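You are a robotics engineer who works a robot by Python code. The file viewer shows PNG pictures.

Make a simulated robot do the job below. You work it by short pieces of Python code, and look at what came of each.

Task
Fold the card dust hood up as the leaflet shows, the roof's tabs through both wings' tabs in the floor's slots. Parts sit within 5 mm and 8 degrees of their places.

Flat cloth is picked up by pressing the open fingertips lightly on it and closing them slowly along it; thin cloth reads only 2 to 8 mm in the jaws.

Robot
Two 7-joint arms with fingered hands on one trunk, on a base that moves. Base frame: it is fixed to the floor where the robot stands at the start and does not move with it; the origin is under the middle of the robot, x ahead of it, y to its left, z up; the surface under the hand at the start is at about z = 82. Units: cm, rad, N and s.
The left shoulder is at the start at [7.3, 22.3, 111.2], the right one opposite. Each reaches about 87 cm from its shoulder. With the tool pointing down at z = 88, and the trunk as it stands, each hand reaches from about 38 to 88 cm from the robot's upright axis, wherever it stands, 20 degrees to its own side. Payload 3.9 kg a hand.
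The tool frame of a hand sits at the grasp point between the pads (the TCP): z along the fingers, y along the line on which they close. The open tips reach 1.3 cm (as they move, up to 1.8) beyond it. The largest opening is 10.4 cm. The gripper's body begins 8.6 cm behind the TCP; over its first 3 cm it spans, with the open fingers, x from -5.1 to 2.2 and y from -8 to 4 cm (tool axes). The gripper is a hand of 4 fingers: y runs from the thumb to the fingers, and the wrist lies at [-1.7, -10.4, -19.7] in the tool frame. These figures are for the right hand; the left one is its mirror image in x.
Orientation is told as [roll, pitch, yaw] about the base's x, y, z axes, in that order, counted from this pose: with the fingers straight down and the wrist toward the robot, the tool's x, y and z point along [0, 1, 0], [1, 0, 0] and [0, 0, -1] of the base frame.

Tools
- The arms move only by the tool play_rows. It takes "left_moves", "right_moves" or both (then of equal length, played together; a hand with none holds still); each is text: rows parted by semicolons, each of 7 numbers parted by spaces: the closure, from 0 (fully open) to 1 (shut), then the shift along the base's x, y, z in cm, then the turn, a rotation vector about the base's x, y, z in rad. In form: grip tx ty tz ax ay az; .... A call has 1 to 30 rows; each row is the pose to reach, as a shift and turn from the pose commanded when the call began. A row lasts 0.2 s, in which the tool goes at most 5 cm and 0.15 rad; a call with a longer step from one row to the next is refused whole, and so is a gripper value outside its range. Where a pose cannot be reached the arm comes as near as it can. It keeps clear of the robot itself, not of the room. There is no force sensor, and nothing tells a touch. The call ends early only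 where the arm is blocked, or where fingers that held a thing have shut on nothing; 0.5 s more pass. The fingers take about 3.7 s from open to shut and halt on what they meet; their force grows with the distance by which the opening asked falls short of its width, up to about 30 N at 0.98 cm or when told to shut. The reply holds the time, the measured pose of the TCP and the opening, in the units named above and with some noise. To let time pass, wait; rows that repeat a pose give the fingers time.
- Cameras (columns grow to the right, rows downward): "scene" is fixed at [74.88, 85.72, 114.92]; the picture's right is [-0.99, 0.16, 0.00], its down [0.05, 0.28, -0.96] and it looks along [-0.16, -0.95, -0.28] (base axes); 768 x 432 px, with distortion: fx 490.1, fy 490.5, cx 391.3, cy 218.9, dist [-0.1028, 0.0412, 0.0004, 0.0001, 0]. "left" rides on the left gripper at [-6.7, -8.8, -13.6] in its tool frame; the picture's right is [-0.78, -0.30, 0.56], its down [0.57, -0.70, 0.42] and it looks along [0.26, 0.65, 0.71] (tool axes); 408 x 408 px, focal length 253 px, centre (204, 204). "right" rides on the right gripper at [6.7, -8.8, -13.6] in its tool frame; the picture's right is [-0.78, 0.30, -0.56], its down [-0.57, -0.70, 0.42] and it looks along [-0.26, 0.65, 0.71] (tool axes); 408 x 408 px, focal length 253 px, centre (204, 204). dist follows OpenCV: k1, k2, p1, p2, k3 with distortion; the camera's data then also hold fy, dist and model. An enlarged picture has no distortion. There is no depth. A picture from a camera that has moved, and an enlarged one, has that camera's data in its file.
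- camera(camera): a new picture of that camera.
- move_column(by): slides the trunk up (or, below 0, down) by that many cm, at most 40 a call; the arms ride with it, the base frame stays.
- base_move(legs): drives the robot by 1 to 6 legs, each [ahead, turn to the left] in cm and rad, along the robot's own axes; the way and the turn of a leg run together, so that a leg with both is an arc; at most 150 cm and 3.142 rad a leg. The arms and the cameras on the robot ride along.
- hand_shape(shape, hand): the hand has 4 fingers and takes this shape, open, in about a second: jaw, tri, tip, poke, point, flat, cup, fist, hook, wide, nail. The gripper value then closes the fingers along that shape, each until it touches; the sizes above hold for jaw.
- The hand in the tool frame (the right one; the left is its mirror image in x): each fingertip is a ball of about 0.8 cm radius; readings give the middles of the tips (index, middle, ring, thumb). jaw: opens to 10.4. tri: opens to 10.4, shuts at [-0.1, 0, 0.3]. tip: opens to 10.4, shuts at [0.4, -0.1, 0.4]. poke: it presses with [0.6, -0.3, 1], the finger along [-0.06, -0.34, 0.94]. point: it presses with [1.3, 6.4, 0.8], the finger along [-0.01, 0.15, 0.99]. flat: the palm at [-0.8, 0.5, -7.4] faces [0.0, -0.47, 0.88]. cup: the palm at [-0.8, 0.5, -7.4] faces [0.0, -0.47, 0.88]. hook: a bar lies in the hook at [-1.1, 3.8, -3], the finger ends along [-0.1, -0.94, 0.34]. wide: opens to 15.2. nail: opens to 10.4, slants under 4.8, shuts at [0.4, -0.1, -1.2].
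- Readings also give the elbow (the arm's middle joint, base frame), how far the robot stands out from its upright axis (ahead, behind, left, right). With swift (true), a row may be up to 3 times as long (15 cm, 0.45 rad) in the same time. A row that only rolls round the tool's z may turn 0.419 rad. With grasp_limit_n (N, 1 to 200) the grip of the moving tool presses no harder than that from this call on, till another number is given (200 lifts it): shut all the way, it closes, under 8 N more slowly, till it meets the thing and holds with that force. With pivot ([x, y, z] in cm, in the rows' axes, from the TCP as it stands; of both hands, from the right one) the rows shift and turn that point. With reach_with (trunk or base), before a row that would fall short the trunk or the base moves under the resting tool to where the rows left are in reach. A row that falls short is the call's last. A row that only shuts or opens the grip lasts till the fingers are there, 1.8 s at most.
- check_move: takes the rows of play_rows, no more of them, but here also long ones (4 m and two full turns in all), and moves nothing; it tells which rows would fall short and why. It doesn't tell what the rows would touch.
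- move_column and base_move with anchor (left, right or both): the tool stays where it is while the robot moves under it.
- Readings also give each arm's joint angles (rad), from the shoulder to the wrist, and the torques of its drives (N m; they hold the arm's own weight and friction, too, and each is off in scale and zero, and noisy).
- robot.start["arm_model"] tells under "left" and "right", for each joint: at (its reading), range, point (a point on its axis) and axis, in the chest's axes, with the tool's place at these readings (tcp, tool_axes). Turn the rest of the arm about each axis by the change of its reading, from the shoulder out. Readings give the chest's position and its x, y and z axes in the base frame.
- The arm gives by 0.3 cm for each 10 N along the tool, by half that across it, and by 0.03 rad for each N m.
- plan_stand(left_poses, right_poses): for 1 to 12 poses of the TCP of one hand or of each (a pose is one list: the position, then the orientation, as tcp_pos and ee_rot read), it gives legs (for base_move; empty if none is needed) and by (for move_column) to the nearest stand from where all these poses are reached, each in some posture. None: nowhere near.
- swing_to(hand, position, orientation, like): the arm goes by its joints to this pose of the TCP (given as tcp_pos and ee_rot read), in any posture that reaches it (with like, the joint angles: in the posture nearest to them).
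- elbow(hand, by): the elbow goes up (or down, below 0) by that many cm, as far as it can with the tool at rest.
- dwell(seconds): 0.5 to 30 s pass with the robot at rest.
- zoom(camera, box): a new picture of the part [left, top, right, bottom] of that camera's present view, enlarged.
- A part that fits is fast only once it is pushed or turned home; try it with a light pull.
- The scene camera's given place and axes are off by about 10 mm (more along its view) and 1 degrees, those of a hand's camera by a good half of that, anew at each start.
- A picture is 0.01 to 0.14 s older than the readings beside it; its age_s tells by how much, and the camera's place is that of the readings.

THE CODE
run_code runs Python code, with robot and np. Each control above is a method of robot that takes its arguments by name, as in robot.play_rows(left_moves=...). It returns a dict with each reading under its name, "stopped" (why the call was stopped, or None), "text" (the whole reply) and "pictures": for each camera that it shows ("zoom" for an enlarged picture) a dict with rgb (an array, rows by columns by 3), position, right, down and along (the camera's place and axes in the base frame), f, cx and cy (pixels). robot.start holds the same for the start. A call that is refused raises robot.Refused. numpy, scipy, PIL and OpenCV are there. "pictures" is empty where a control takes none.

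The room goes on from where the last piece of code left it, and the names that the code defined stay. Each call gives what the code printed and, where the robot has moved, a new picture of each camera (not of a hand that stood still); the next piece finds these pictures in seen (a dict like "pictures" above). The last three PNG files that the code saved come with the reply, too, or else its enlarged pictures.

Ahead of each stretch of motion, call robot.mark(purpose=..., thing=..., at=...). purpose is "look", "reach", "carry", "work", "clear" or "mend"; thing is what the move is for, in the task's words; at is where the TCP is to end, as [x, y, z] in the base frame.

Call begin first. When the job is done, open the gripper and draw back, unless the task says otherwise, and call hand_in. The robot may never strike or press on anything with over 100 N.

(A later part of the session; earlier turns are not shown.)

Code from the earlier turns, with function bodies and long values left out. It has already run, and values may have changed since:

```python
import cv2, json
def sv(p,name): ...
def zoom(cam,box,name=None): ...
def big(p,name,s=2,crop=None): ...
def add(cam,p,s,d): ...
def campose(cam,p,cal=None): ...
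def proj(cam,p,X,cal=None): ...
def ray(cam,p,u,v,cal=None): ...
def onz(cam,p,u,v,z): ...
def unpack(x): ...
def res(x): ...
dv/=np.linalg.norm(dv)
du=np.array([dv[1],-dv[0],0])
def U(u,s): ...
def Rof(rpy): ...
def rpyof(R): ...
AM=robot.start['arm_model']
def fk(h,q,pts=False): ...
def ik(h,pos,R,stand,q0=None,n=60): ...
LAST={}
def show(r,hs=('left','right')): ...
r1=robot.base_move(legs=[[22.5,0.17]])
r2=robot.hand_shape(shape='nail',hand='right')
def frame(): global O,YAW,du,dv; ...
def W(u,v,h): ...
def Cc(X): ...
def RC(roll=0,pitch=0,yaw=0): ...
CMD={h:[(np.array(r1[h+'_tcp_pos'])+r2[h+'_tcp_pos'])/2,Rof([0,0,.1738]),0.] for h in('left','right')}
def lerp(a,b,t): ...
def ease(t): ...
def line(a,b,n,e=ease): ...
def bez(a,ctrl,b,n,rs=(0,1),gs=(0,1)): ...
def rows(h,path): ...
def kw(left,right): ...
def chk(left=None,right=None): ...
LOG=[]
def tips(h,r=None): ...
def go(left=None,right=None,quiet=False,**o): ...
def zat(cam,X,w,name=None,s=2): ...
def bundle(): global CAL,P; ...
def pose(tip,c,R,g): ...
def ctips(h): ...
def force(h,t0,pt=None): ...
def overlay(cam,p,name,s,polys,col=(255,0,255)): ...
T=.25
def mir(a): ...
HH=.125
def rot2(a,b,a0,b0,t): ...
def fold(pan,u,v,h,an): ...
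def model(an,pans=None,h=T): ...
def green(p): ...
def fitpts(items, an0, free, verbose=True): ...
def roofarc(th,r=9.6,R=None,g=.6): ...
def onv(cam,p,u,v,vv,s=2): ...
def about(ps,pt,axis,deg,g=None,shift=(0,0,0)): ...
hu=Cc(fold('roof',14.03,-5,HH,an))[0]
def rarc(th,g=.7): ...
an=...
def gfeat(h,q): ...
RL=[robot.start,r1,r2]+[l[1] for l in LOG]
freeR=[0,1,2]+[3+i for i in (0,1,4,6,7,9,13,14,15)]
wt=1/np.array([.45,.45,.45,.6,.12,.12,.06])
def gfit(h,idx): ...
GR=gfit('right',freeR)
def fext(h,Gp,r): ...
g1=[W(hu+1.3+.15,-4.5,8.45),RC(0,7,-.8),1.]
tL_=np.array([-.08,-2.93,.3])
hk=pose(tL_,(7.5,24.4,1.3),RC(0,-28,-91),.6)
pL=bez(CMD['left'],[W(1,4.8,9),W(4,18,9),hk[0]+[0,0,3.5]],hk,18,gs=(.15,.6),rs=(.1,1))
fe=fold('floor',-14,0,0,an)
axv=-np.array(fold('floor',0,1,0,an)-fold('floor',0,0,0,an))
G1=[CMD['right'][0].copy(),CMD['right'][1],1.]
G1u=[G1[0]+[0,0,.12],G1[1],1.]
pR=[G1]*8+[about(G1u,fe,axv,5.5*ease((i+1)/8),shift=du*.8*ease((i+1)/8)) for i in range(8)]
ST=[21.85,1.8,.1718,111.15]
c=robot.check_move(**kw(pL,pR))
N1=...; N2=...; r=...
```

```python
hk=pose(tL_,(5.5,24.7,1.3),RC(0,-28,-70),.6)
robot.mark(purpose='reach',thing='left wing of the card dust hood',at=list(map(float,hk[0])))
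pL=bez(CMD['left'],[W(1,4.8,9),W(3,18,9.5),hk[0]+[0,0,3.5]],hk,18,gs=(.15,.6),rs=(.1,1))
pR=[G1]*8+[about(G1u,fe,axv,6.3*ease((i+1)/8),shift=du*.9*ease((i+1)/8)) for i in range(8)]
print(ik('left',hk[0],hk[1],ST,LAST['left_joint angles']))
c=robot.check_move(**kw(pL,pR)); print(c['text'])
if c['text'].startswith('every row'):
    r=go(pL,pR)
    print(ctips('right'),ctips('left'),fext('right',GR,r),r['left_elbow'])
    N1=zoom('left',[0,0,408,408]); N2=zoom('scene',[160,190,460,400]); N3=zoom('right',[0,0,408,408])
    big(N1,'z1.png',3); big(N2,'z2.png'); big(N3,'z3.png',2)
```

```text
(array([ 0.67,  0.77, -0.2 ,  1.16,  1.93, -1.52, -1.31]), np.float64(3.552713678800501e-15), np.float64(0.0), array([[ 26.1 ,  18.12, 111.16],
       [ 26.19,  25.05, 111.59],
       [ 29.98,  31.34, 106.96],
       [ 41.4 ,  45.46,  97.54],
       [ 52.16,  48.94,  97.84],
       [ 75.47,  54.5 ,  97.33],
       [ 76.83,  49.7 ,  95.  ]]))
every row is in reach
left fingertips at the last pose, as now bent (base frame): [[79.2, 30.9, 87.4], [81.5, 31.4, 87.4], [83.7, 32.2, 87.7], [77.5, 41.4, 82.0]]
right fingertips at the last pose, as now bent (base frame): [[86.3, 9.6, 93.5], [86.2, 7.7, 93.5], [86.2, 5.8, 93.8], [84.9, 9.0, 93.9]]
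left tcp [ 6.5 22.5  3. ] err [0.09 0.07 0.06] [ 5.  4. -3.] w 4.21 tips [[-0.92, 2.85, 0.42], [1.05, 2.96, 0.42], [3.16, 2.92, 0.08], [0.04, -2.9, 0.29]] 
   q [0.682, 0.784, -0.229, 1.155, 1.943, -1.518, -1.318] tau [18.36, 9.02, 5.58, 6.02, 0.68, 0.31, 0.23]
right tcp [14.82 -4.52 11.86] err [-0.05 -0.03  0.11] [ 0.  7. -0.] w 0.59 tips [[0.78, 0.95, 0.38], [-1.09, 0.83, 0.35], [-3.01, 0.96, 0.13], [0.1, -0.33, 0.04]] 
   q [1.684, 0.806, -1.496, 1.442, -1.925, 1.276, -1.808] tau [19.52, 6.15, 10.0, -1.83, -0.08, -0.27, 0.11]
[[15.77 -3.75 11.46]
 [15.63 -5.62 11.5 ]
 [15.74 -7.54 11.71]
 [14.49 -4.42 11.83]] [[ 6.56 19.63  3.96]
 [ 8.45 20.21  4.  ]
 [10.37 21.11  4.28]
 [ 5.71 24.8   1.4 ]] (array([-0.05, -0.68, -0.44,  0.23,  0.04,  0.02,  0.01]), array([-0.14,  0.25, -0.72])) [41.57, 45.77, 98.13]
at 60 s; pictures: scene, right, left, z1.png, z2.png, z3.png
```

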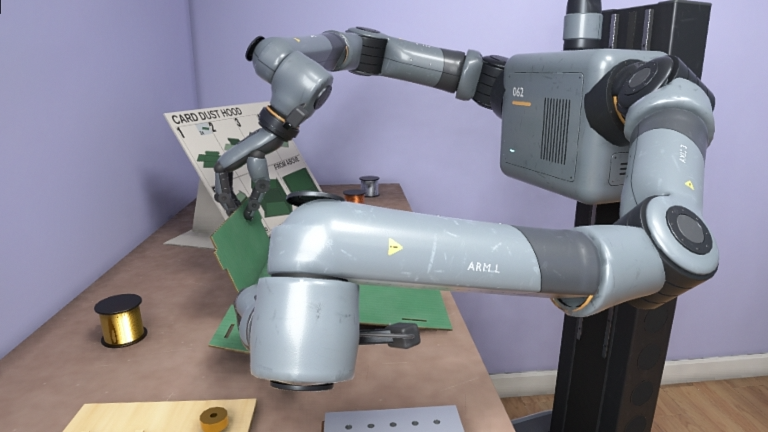

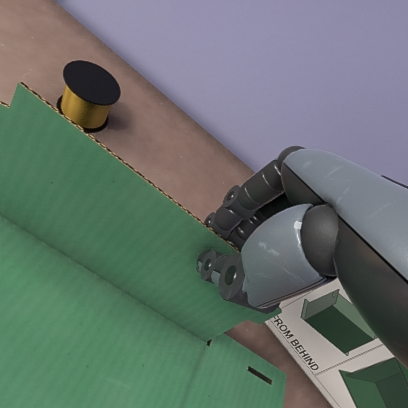

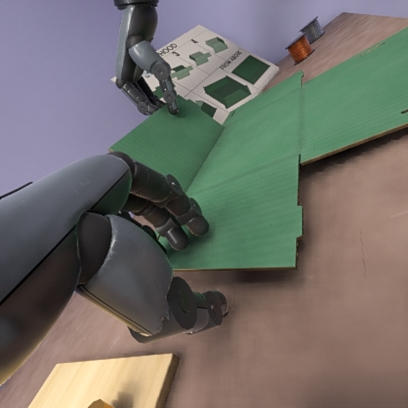

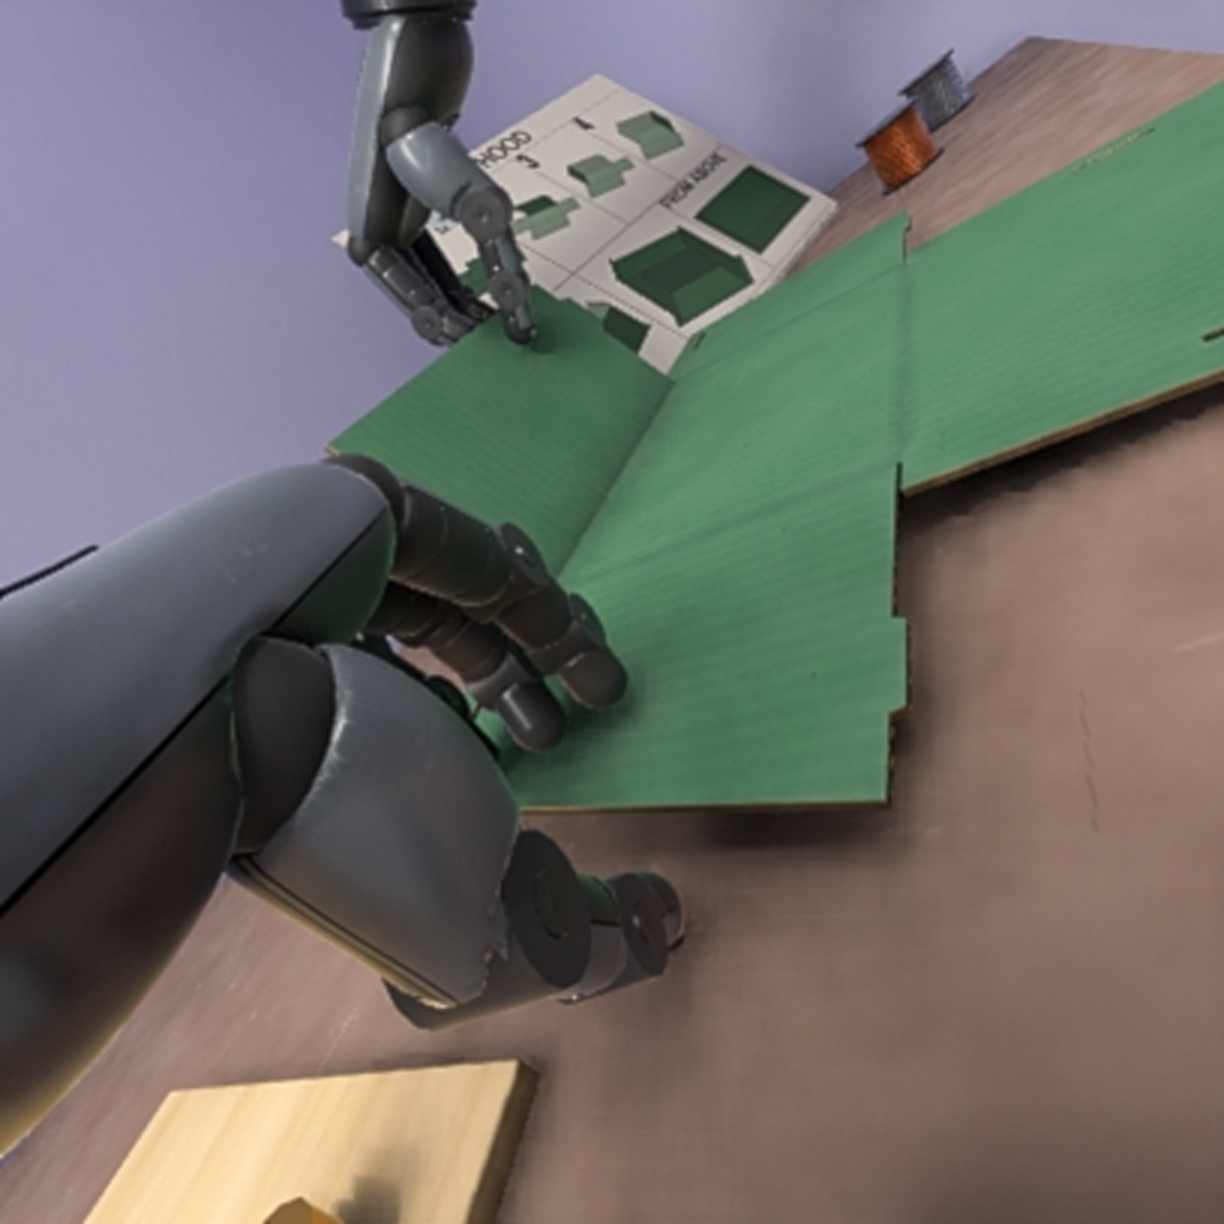

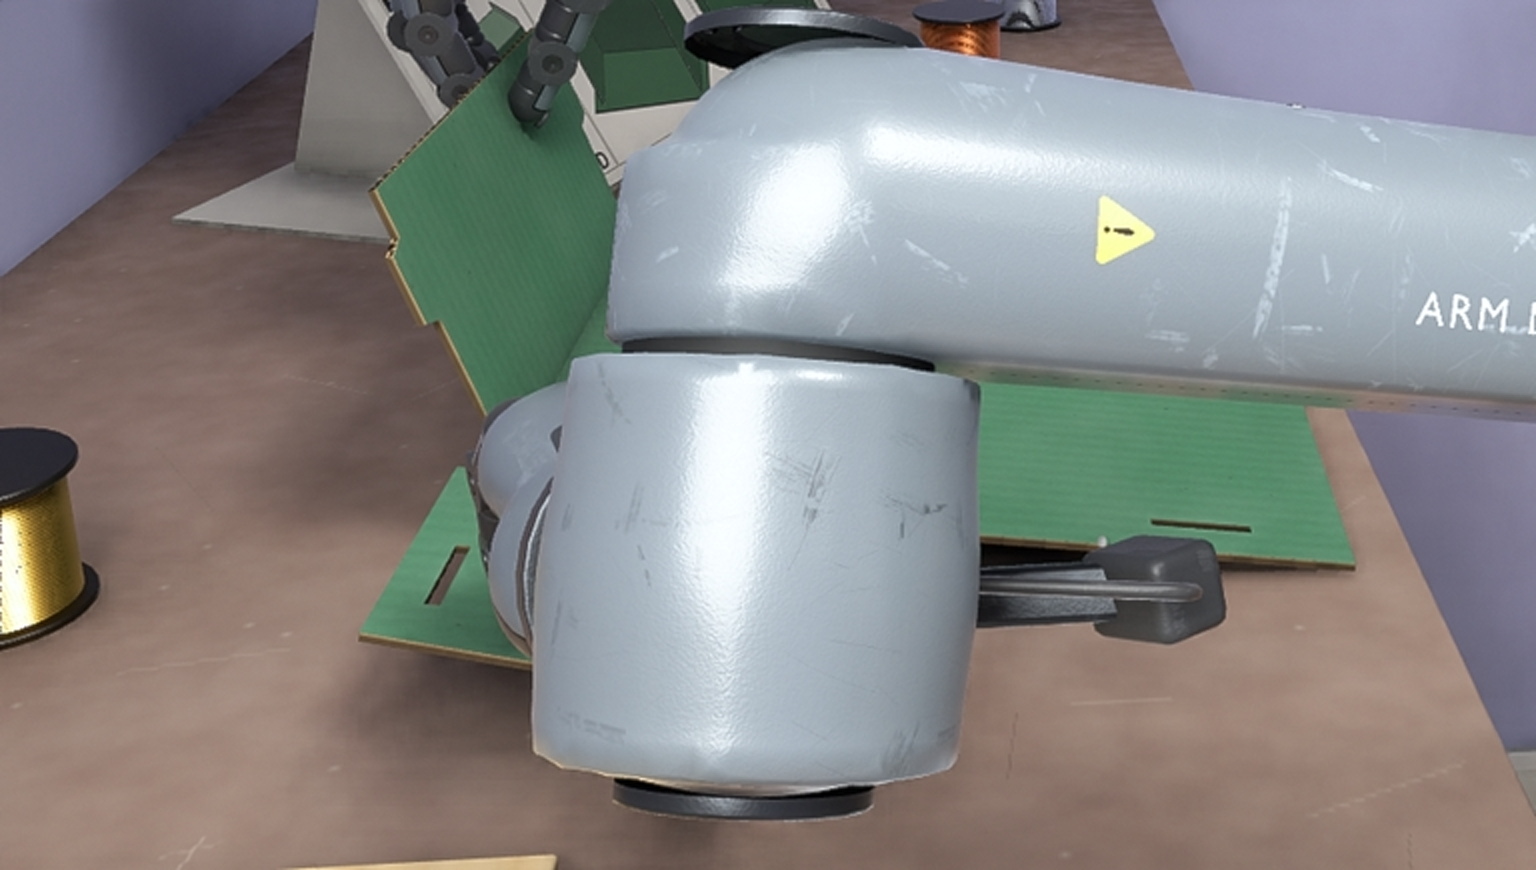

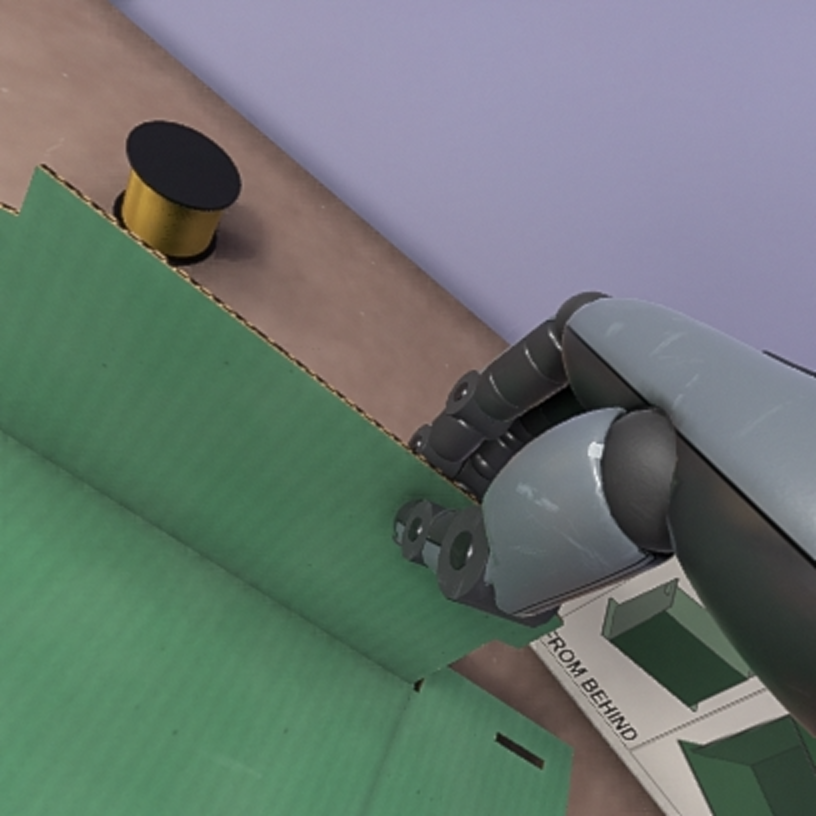

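```python
an=fitpts([('scene',N2,2,'roof',(24.2,10.84,T),(377,189)),('scene',N2,2,'roof',(22.19,11.91,T),(392,256)),('scene',N2,2,'roof',(19.81,11.91,T),(425,324)),('scene',N2,2,'wL',(15.52,11.42,T),(456,467)),('scene',N2,2,'wL',(15.52,21.45,T),(359,633)),('scene',N2,2,'floor',(-14,12.85,T),(1355,563)),('scene',N2,2,'floor',(-7.29,10.82,T),(1151,519)),
('left',N1,3,'wL',(.2,23.63,T),(886,801)),('left',N1,3,'floor',(0,12.85,T),(903,490)),('left',N1,3,'wR',(.2,-23.63,T),(906,211)),('left',N1,3,'roof',(24.2,10.84,T),(329,448)),('right',N3,2,'roof',(24.2,10.84,T),(38,166)),('right',N3,2,'wR',(15.52,-21.45,T),(573,747)),('right',N3,2,'wR',(13.81,-19.7,T),(541,769))],an,['u','v','yaw','h','back','floor','roof','wL'])
print([Cc(fold('wL',u,23.63-(u-.2)*.1423,0,an)) for u in (.2,6.5,12)],Cc(fold('roof',14.03,-4.5,HH,an)))
```

```text
{'u': -1.38, 'v': 0.415, 'yaw': -3.007, 'roof': 63.176, 'h': 1.439, 'back': 7.696, 'floor': -5.815, 'wL': -0.524} res [-0.69  0.62  0.42  1.18  0.18  0.38 -0.24 -0.12 -1.32 -0.05 -0.93 -0.31 -1.8   0.16  1.57 -0.91  0.76 -0.47  0.52 -0.92  0.5  -0.92 -0.55 -1.02  0.43  0.73
  0.78  0.71]
[array([ 0.09, 24.  ,  1.35]), array([ 6.28, 22.78,  2.2 ]), array([11.68, 21.71,  2.95])] [12.27 -4.81  3.44]
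at 60 s; pictures: none, as the robot has not moved
```

```python
def pframe(pan,an):
    o=fold(pan,0,0,0,an); return o,np.array([fold(pan,1,0,0,an)-o,fold(pan,0,1,0,an)-o,fold(pan,0,0,1,an)-o]).T
def topan(pan,an,X): o,M=pframe(pan,an); return M.T@(X-o)
pinR=topan('roof',an,CMD['right'][0]); print(pinR,topan('wL',an,tips('left')[3]))
anU=dict(an); anD=dict(an,h=0,back=0,floor=0,u=an['u']+.07,roof=70,wL=0)
def mix(a,b,t): return {k:a.get(k,0)+(b.get(k,0)-a.get(k,0))*t for k in set(a)|set(b)}
OFFL=np.array([.03,.03,.05]); tL_=np.array([.04,-2.9,.29]); uT=5.6; rE=12.6-(uT-.2)*.1423
def warc(th,a):
    d=np.interp(th,[0,10,20,30,45,60,70],[.3,.15,-.1,-.4,-.9,-1.45,-1.75]); n=np.interp(th,[0,10,25],[-1.0,-1.03,-1.05])
    p=np.interp(th,[0,15,70],[-28,-28,-18]); y=np.interp(th,[0,15,65],[-70,-71,-90+a['yaw']])
    R=RC(0,p,y); X=fold('wL',uT,11.03+rE+d,HH+n,dict(a,wL=th)); return [X-OFFL-R@tL_,R,.6]
R0r=CMD['right'][1]; R1r=RC(0,-8,-2.5)
pL=line(CMD['left'],warc(0,anU),4,lambda t:t); pR=[list(CMD['right'])]*4
for i,th in enumerate([1.5,4,8,13,18,24]):
    t=ease((i+1)/6); a=mix(anU,anD,t); pL.append(warc(th,a)); pR.append([fold('roof',*pinR,a)-[0,0,.1*t],lerp([0,R0r,0],[0,R1r,0],t)[1],1.])
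for th in (31,38,45,52,59,64,68,70): pL.append(warc(th,anD))
print([Cc(p+R@tL_) for p,R,g in pL])
robot.mark(purpose='work',thing='left wing of the card dust hood',at=list(map(float,pL[-1][0])))
c=robot.check_move(**kw(pL,pR)); print(c['text'])
def look3(sb=(160,190,460,400)):
    global N1,N2,N3
    N1=zoom('left',[0,0,408,408]); N2=zoom('scene',sb); N3=zoom('right',[0,0,408,408])
    big(N1,'z1.png',3); big(N2,'z2.png'); big(N3,'z3.png',3)
if c['text'].startswith('every row'):
    r=go(pL,pR); print(ctips('right'),ctips('left'),fext('right',GR,r)); look3()
```

```text
[22.73 -4.04  0.41] [ 5.73 24.73 -0.69]
[array([ 5.59, 24.34,  1.31]), array([ 5.55, 23.97,  1.3 ]), array([ 5.52, 23.59,  1.29]), array([ 5.48, 23.21,  1.27]), array([ 5.45, 23.22,  1.44]), array([ 5.4 , 23.2 ,  1.55]), array([ 5.37, 23.13,  1.83]), array([ 5.38, 22.92,  2.29]), array([ 5.41, 22.62,  2.87]), array([ 5.41, 22.12,  3.84]), array([ 5.37, 21.4 ,  5.05]), array([ 5.33, 20.54,  6.12]), array([ 5.28, 19.56,  7.06]), array([ 5.22, 18.49,  7.84]), array([ 5.16, 17.36,  8.46]), array([ 5.12, 16.54,  8.84]), array([ 5.08, 15.87,  9.08]), array([ 5.07, 15.53,  9.19])]
every row is in reach
left fingertips at the last pose, as now bent (base frame): [[75.4, 24.2, 92.8], [77.4, 23.9, 92.8], [79.5, 23.8, 93.2], [77.1, 29.7, 91.1]]
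right fingertips at the last pose, as now bent (base frame): [[86.6, 9.5, 90.0], [86.4, 7.6, 90.1], [86.2, 5.7, 90.3], [85.2, 9.0, 90.3]]
left tcp [ 4.87 13.01 10.26] err [-0.02  0.14 -0.1 ] [-3.  4. -4.] w 4.16 tips [[-0.92, 2.85, 0.42], [1.05, 2.96, 0.42], [3.16, 2.92, 0.08], [-0.09, -2.85, 0.35]] 
   q [0.876, 0.744, -0.372, 1.332, 1.939, -1.73, -1.204] tau [19.16, 5.65, 6.56, 5.71, 0.74, 0.44, 0.24]
right tcp [15.21 -4.6   8.45] err [ 0.01 -0.1   0.16] [ 2.  1. -2.] w 0.68 tips [[0.66, 0.81, 0.33], [-1.18, 0.97, 0.33], [-3.0, 1.19, 0.16], [0.1, -0.33, 0.04]] 
   q [1.674, 0.775, -1.571, 1.538, -2.142, 1.26, -1.578] tau [18.17, 5.33, 10.05, -1.86, -0.22, -0.15, 0.2]
[[16.08 -3.98  8.24]
 [16.16 -5.83  8.26]
 [16.27 -7.65  8.45]
 [14.89 -4.49  8.37]] [[ 3.79 10.23 10.76]
 [ 5.75 10.01 10.78]
 [ 7.87 10.04 11.09]
 [ 4.92 15.61  9.04]] (array([-1.  , -1.44, -0.3 ,  0.11,  0.12,  0.  ,  0.08]), array([ 0.06,  0.81, -2.01]))
at 64 s; pictures: scene, right, left, z1.png, z2.png, z3.png
```

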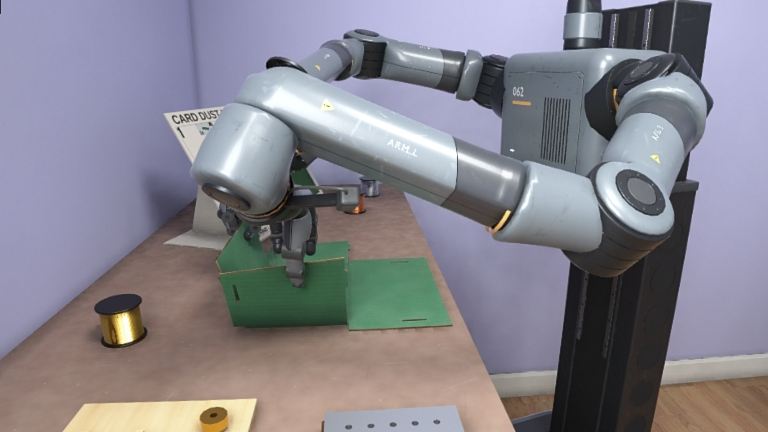

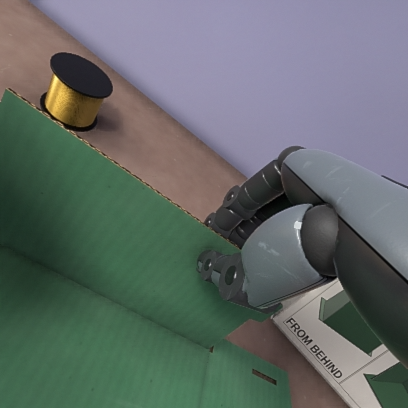

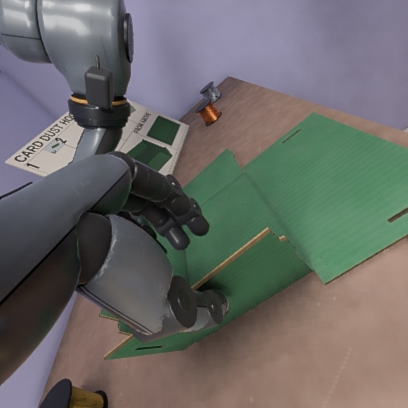

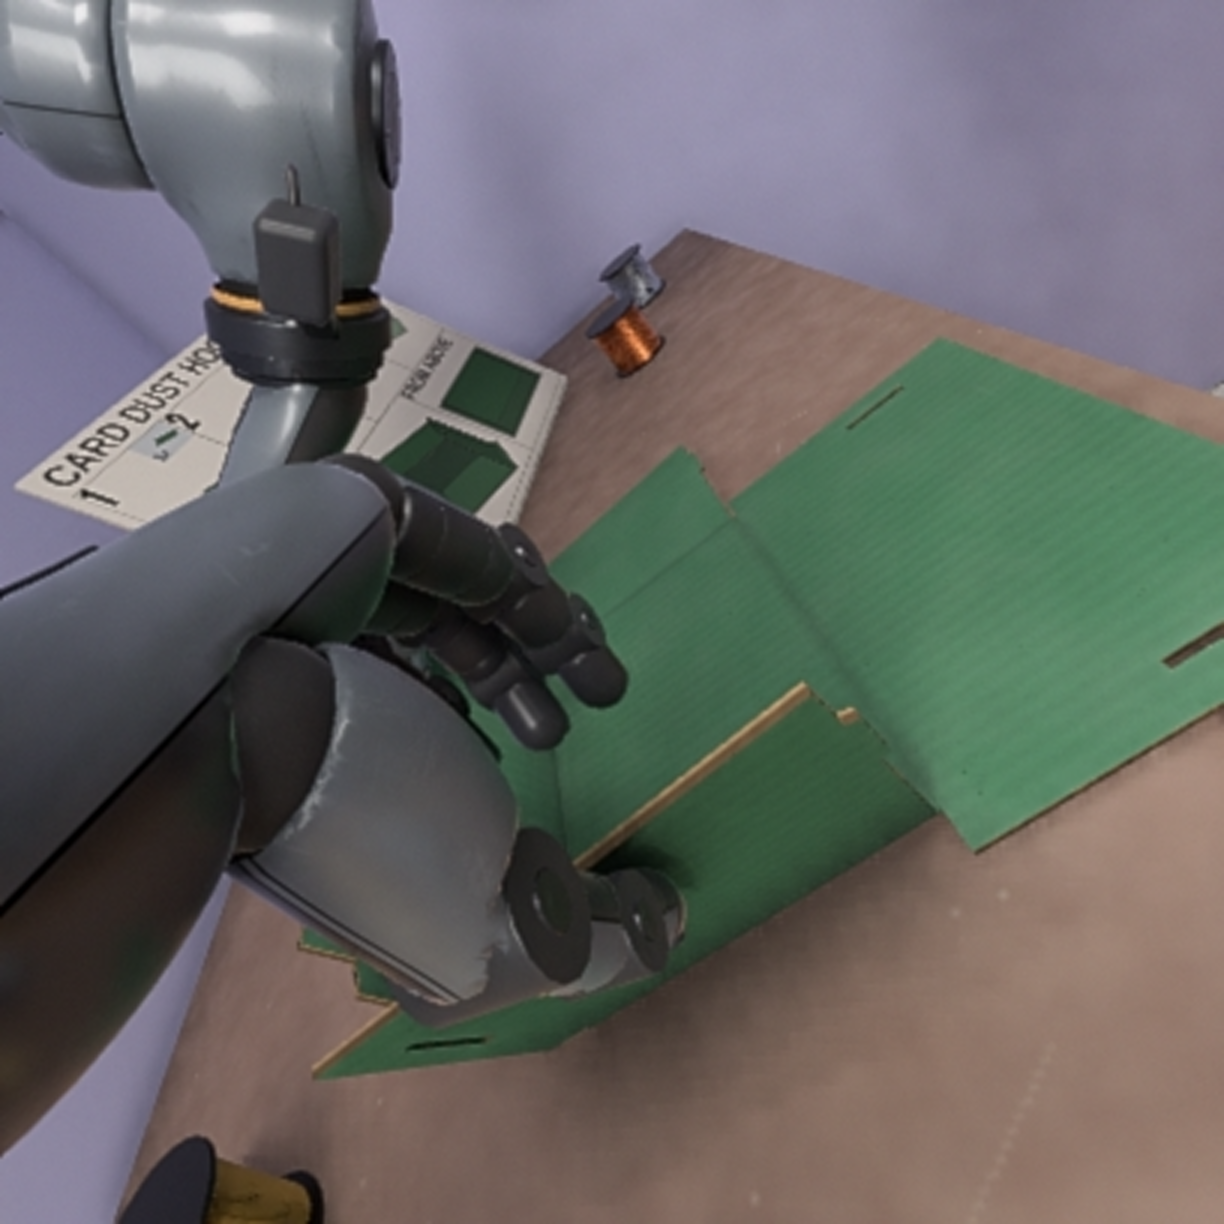

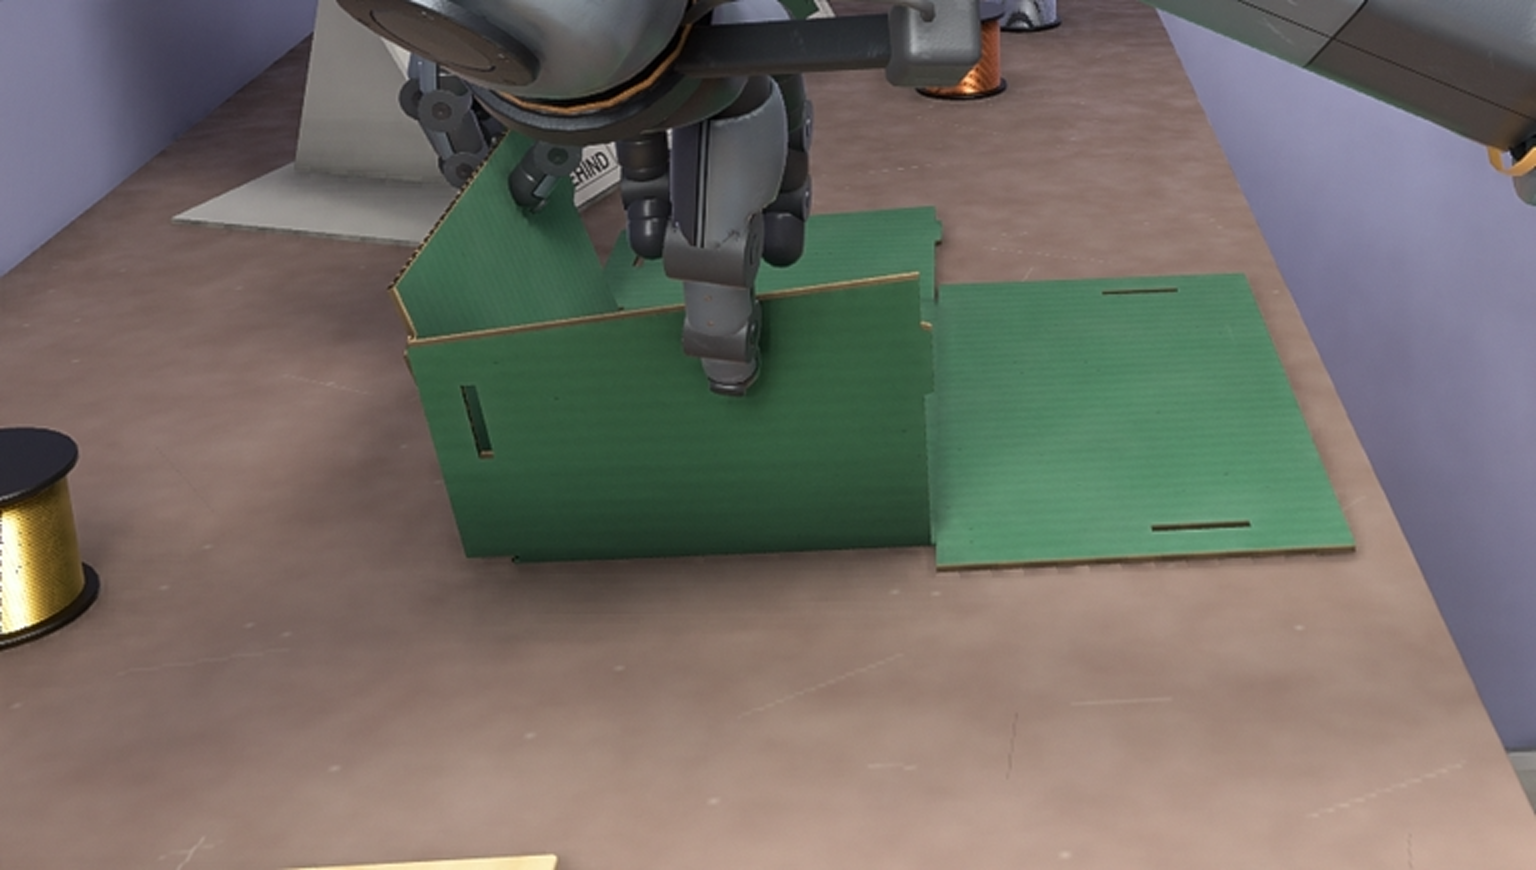

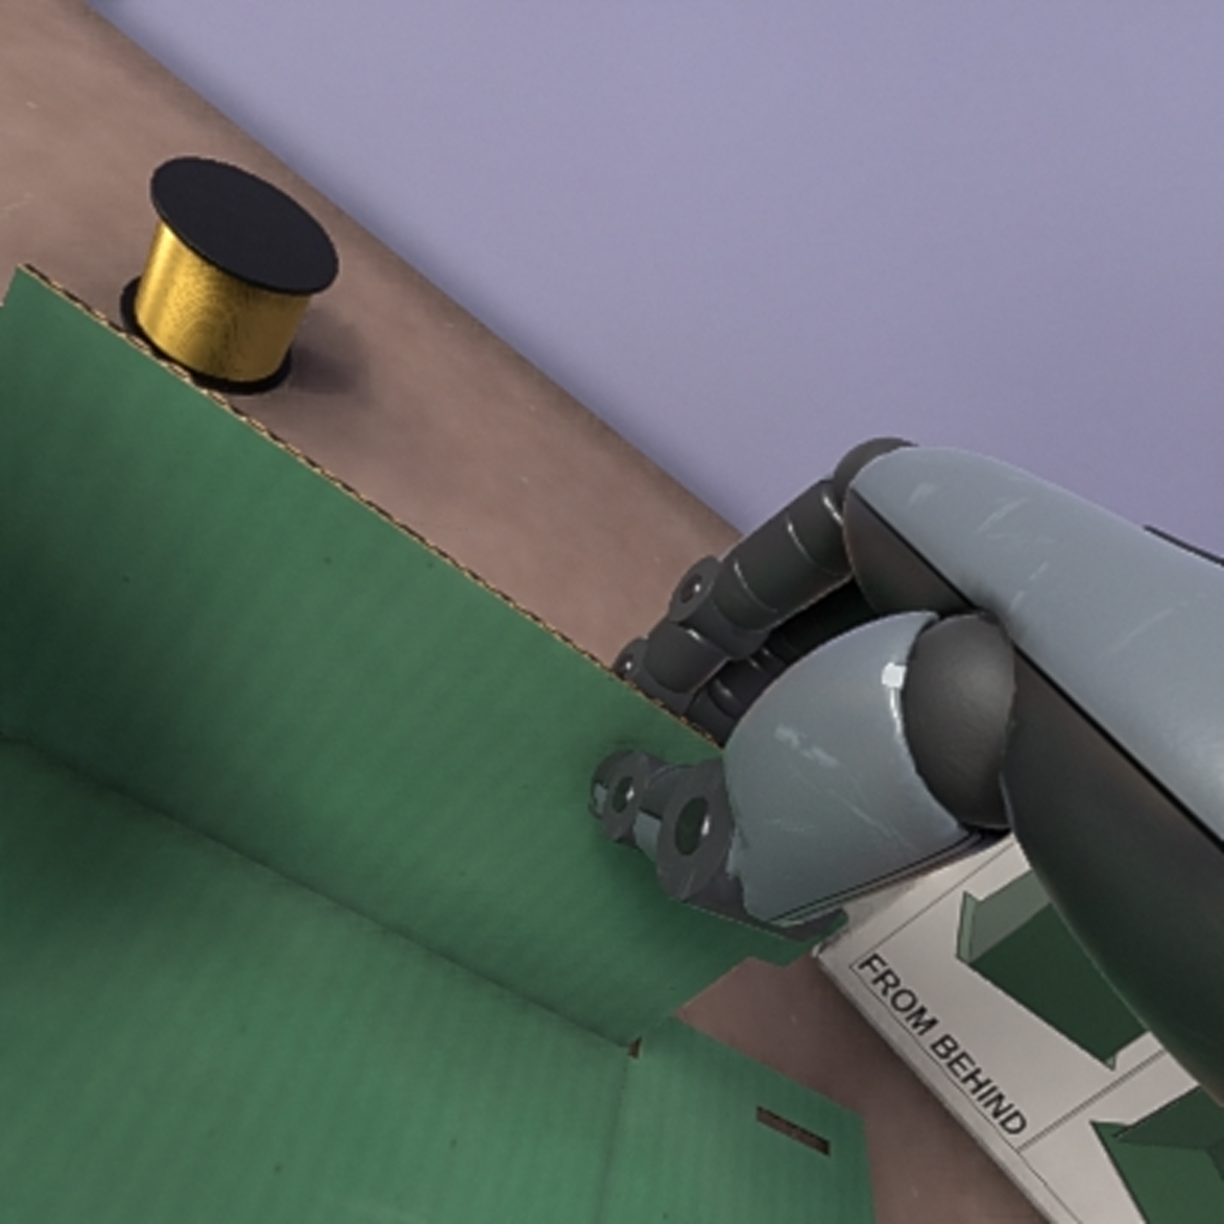

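```python
an=fitpts([('scene',N2,2,'roof',(24.2,10.84,T),(396,288)),('scene',N2,2,'wL',(15.52,21.45,0),(409,348)),('scene',N2,2,'wL',(.2,23.63,0),(919,278)),('scene',N2,2,'wL',(15.52,11.42,0),(468,557)),('scene',N2,2,'floor',(-14,12.85,T),(1355,545)),('scene',N2,2,'floor',(0,12.85,T),(936,565)),('scene',N2,2,'floor',(-14,-12.85,T),(1243,273)),('scene',N2,2,'wR',(.2,-23.63,T),(935,206)),('right',N3,3,'roof',(24.2,10.84,T),(18,267))],anD,['u','v','yaw','roof','wL','back'])
pinL=topan('wL',an,tips('left')[3]); print(pinL)
Rl=RC(0,-19,-90+an['yaw'])
gl=[fold('wL',pinL[0],pinL[1]+.2,HH-.1,an)-OFFL,Rl,1.]
robot.mark(purpose='reach',thing='left wing of the card dust hood',at=list(map(float,gl[0])))
r=go(line(CMD['left'],gl,8,lambda t:t)+[gl],None,grasp_limit_n=20)
print(ctips('right'),ctips('left'),fext('right',GR,r)); look3((200,220,400,340))
```

```text
{'u': -1.155, 'v': -0.143, 'yaw': -0.766, 'roof': 72.826, 'h': 0, 'back': -0.091, 'floor': 0, 'wL': 66.53} res [ 0.68 -0.25 -1.02 -0.15  0.52 -0.12 -0.4   0.5   0.79  0.68  0.93 -0.09 -0.09  0.37 -0.69  0.61  0.8  -0.17]
[ 5.85 21.13 -0.73]
left tcp [ 5.04 14.96  9.49] err [ 0.16 -0.01  0.02] [ 4. -4. -9.] w 1.76 tips [[-0.77, 1.24, 0.21], [1.08, 1.33, 0.17], [3.05, 1.36, 0.01], [-0.19, -0.4, -0.29]] 
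   q [0.857, 0.759, -0.351, 1.295, 1.936, -1.726, -1.241] tau [19.49, 6.48, 6.38, 5.51, 0.65, 0.28, 0.23]
right tcp [15.2  -4.59  8.45] err [ 0.   -0.09  0.16] [ 2.  1. -2.] w 0.68 tips [[0.66, 0.81, 0.33], [-1.07, 0.88, 0.31], [-3.0, 1.19, 0.16], [0.1, -0.33, 0.04]] 
   q [1.674, 0.775, -1.571, 1.538, -2.142, 1.258, -1.578] tau [17.91, 5.37, 9.71, -2.07, -0.39, -0.08, 0.18]
[[16.07 -3.97  8.24]
 [16.06 -5.7   8.26]
 [16.26 -7.64  8.45]
 [14.88 -4.48  8.37]] [[ 4.25 13.74  9.69]
 [ 6.09 13.62  9.76]
 [ 8.06 13.6   9.93]
 [ 4.86 15.44  9.64]] (array([-1.26, -1.4 , -0.64, -0.1 , -0.05,  0.07,  0.06]), array([ 0.92,  0.62, -2.68]))
at 66 s; pictures: scene, left, z1.png, z2.png, z3.png
```

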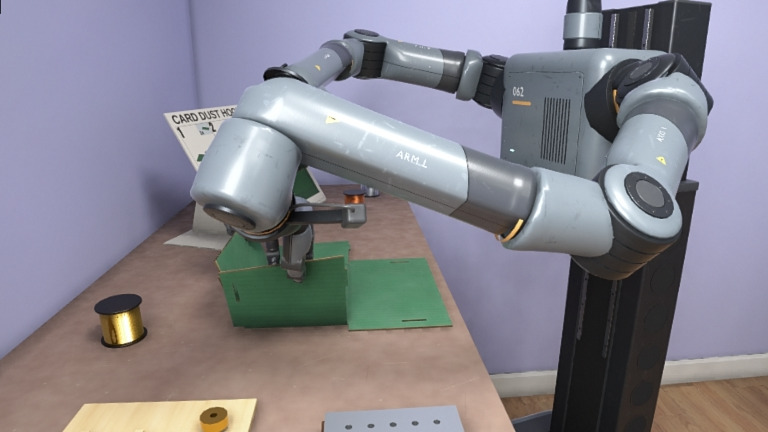

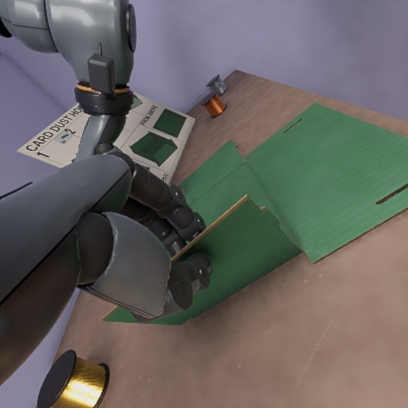

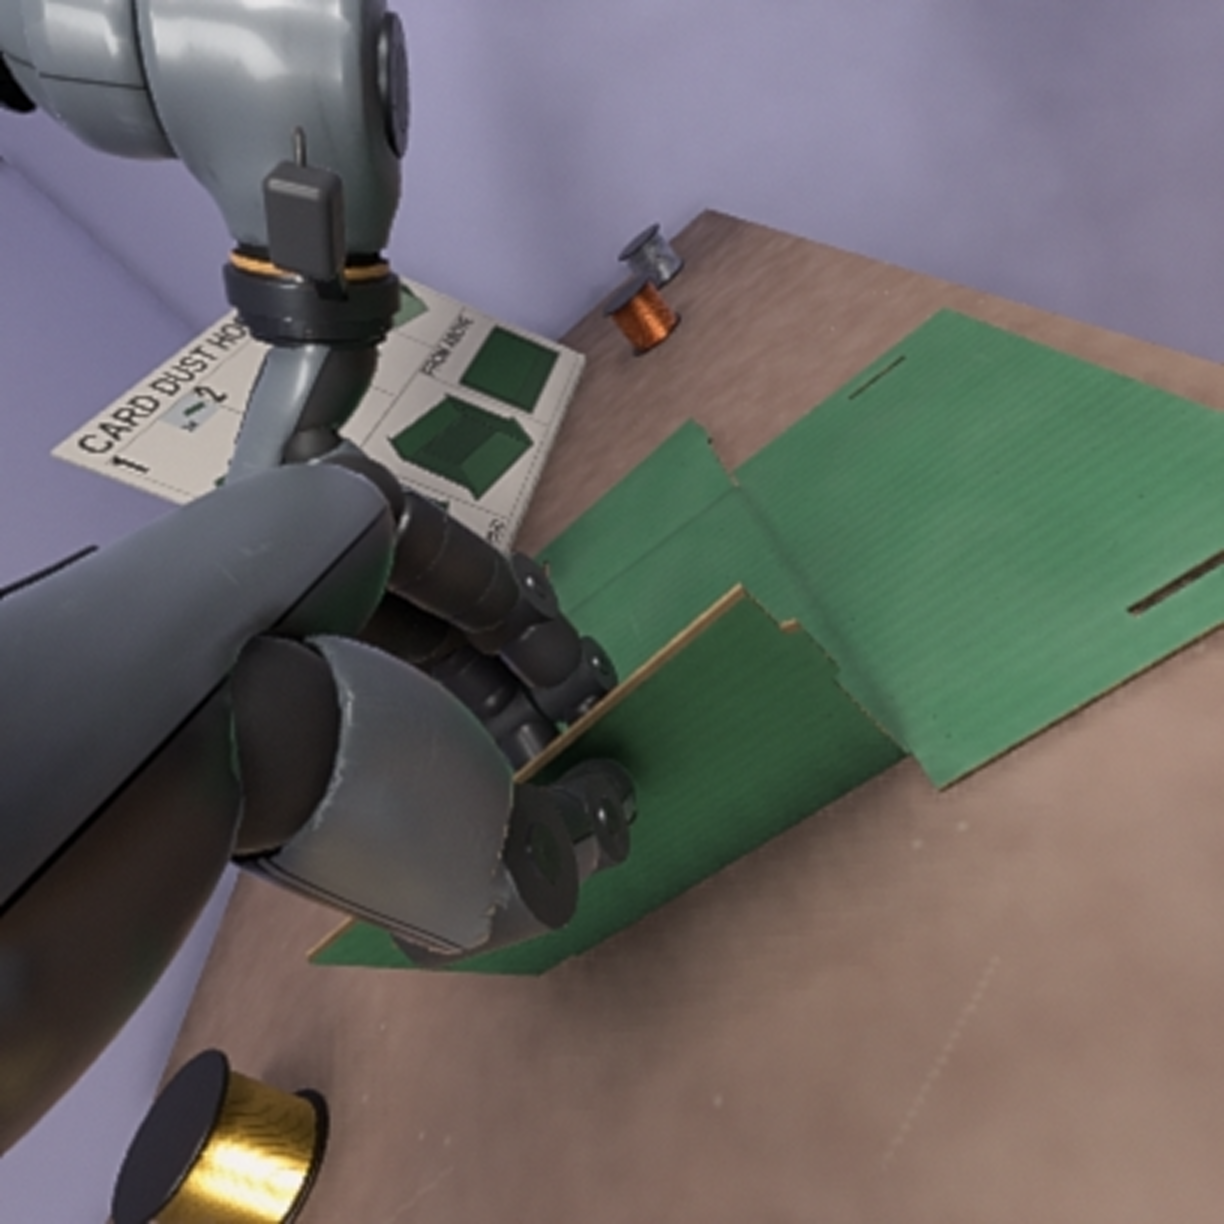

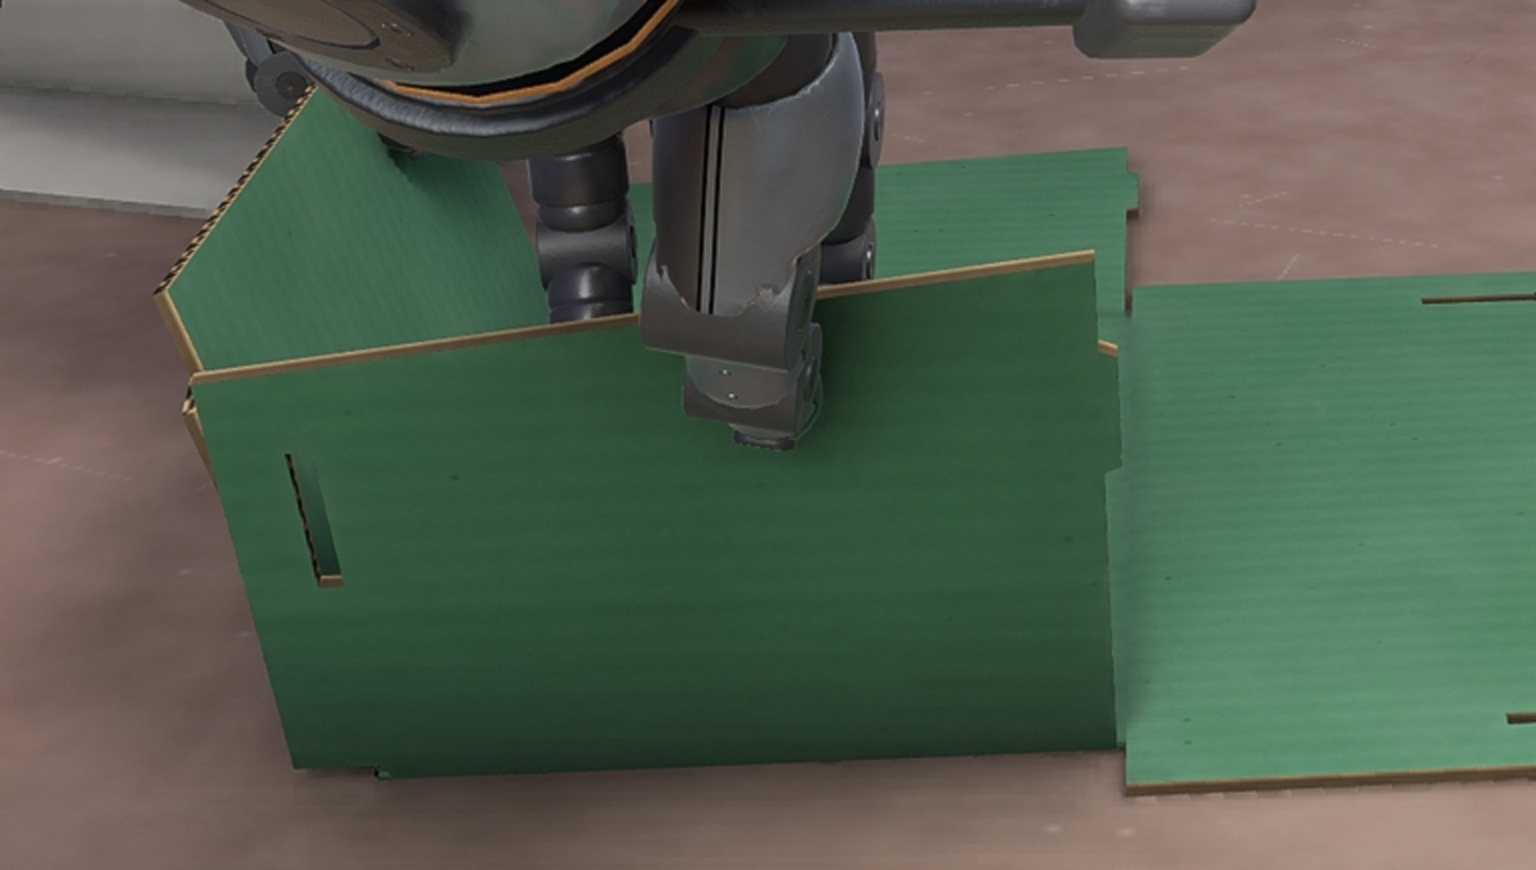

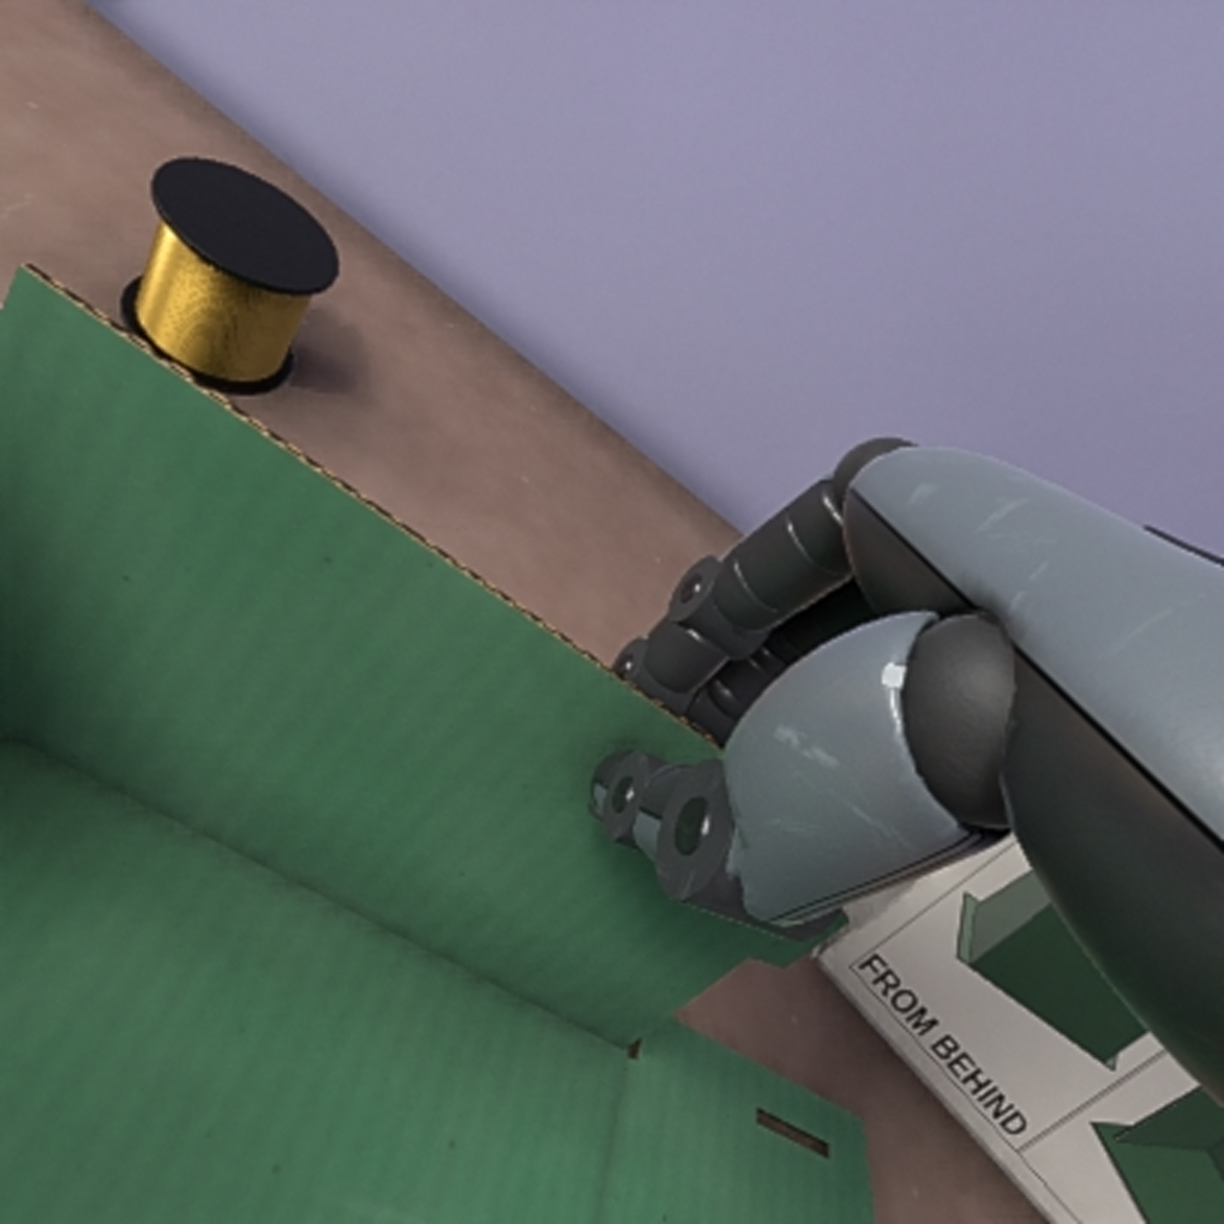

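```python
an=fitpts([('scene',N2,2,'roof',(24.2,10.84,T),(165,291)),('scene',N2,2,'wL',(15.52,21.45,0),(192,384)),('scene',N2,2,'wL',(.2,23.63,0),(1094,259)),('scene',N2,2,'wL',(15.52,11.42,0),(295,769)),('scene',N2,2,'floor',(0,12.85,T),(1126,786)),('scene',N2,2,'wR',(.2,-23.63,T),(1127,148)),('scene',N2,2,'floor',(0,-12.85,T),(1134,287))],dict(an,back=0),['u','v','yaw','roof','wL'])
pinR=topan('roof',an,CMD['right'][0]); pinL=topan('wL',an,CMD['left'][0]); print(pinR,pinL)
a0=dict(an); a1=dict(an,roof=90,wL=77.5)
pL=[];pR=[]
for i in range(7):
    t=ease((i+1)/7); a=mix(a0,a1,t)
    pR.append([fold('roof',*(pinR-[.15*t,0,0]),a),RC(0,-8-7*t,-2.5+1.5*t),1.])
    pL.append([fold('wL',*(pinL-[0,.2*min(1,3*t),0]),a),RC(0,-19+4*t,-90.77),1.])
robot.mark(purpose='work',thing="left wing onto the roof's tab",at=list(map(float,fold('wL',*pinL,dict(an,wL=90)))))
c=robot.check_move(**kw(pL,pR)); print(c['text'])
if c['text'].startswith('every row'):
    r=go(pL,pR); print(fext('right',GR,r)); N2=zoom('scene',[200,220,400,340]); big(N2,'z1.png'); N4=zoom('scene',[210,250,290,310]); big(N4,'z2.png'); N3=zoom('right',[0,60,200,260]); big(N3,'z3.png',2)
```

```text
{'u': -1.17, 'v': -0.032, 'yaw': -1.094, 'roof': 72.165, 'h': 0, 'back': 0, 'floor': 0, 'wL': 68.343} res [ 0.16  0.49 -0.7  -0.64  0.5   0.38 -0.37 -0.21  0.47 -0.55  0.41  1.04 -0.43 -0.53]
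[22.55 -4.15  0.33] [ 5.77 21.22 -0.22]
every row is in reach
left fingertips at the last pose, as now bent (base frame): [[75.8, 26.3, 91.9], [77.7, 26.0, 91.9], [79.7, 25.8, 92.1], [76.5, 27.8, 91.9]]
right fingertips at the last pose, as now bent (base frame): [[83.9, 9.7, 90.4], [83.8, 7.9, 90.5], [83.9, 5.9, 90.6], [82.6, 9.2, 90.4]]
left tcp [ 4.85 13.54 10.09] err [-0.01  0.16  0.28] [-2.  1. -6.] w 0.93 tips [[-0.82, 1.1, 0.24], [1.09, 1.1, 0.31], [3.01, 1.19, -0.01], [-0.15, -0.29, 0.0]] 
   q [0.866, 0.763, -0.377, 1.374, 1.897, -1.702, -1.173] tau [17.57, 5.23, 4.82, 4.53, 0.1, 0.58, 0.12]
right tcp [12.55 -4.6   8.7 ] err [-0.03 -0.15  0.21] [ 1. -0. -1.] w 0.68 tips [[0.66, 0.81, 0.33], [-1.07, 0.88, 0.31], [-2.86, 0.95, 0.21], [0.15, -0.46, -0.01]] 
   q [1.709, 0.789, -1.607, 1.71, -2.279, 1.33, -1.414] tau [16.73, 4.22, 9.4, -0.79, -0.12, -0.36, 0.27]
(array([-1.43, -2.3 , -0.82,  1.18,  0.39, -0.37,  0.14]), array([-0.4 ,  2.12, -3.54]))
at 68 s; pictures: scene, right, left, z1.png, z2.png, z3.png
```

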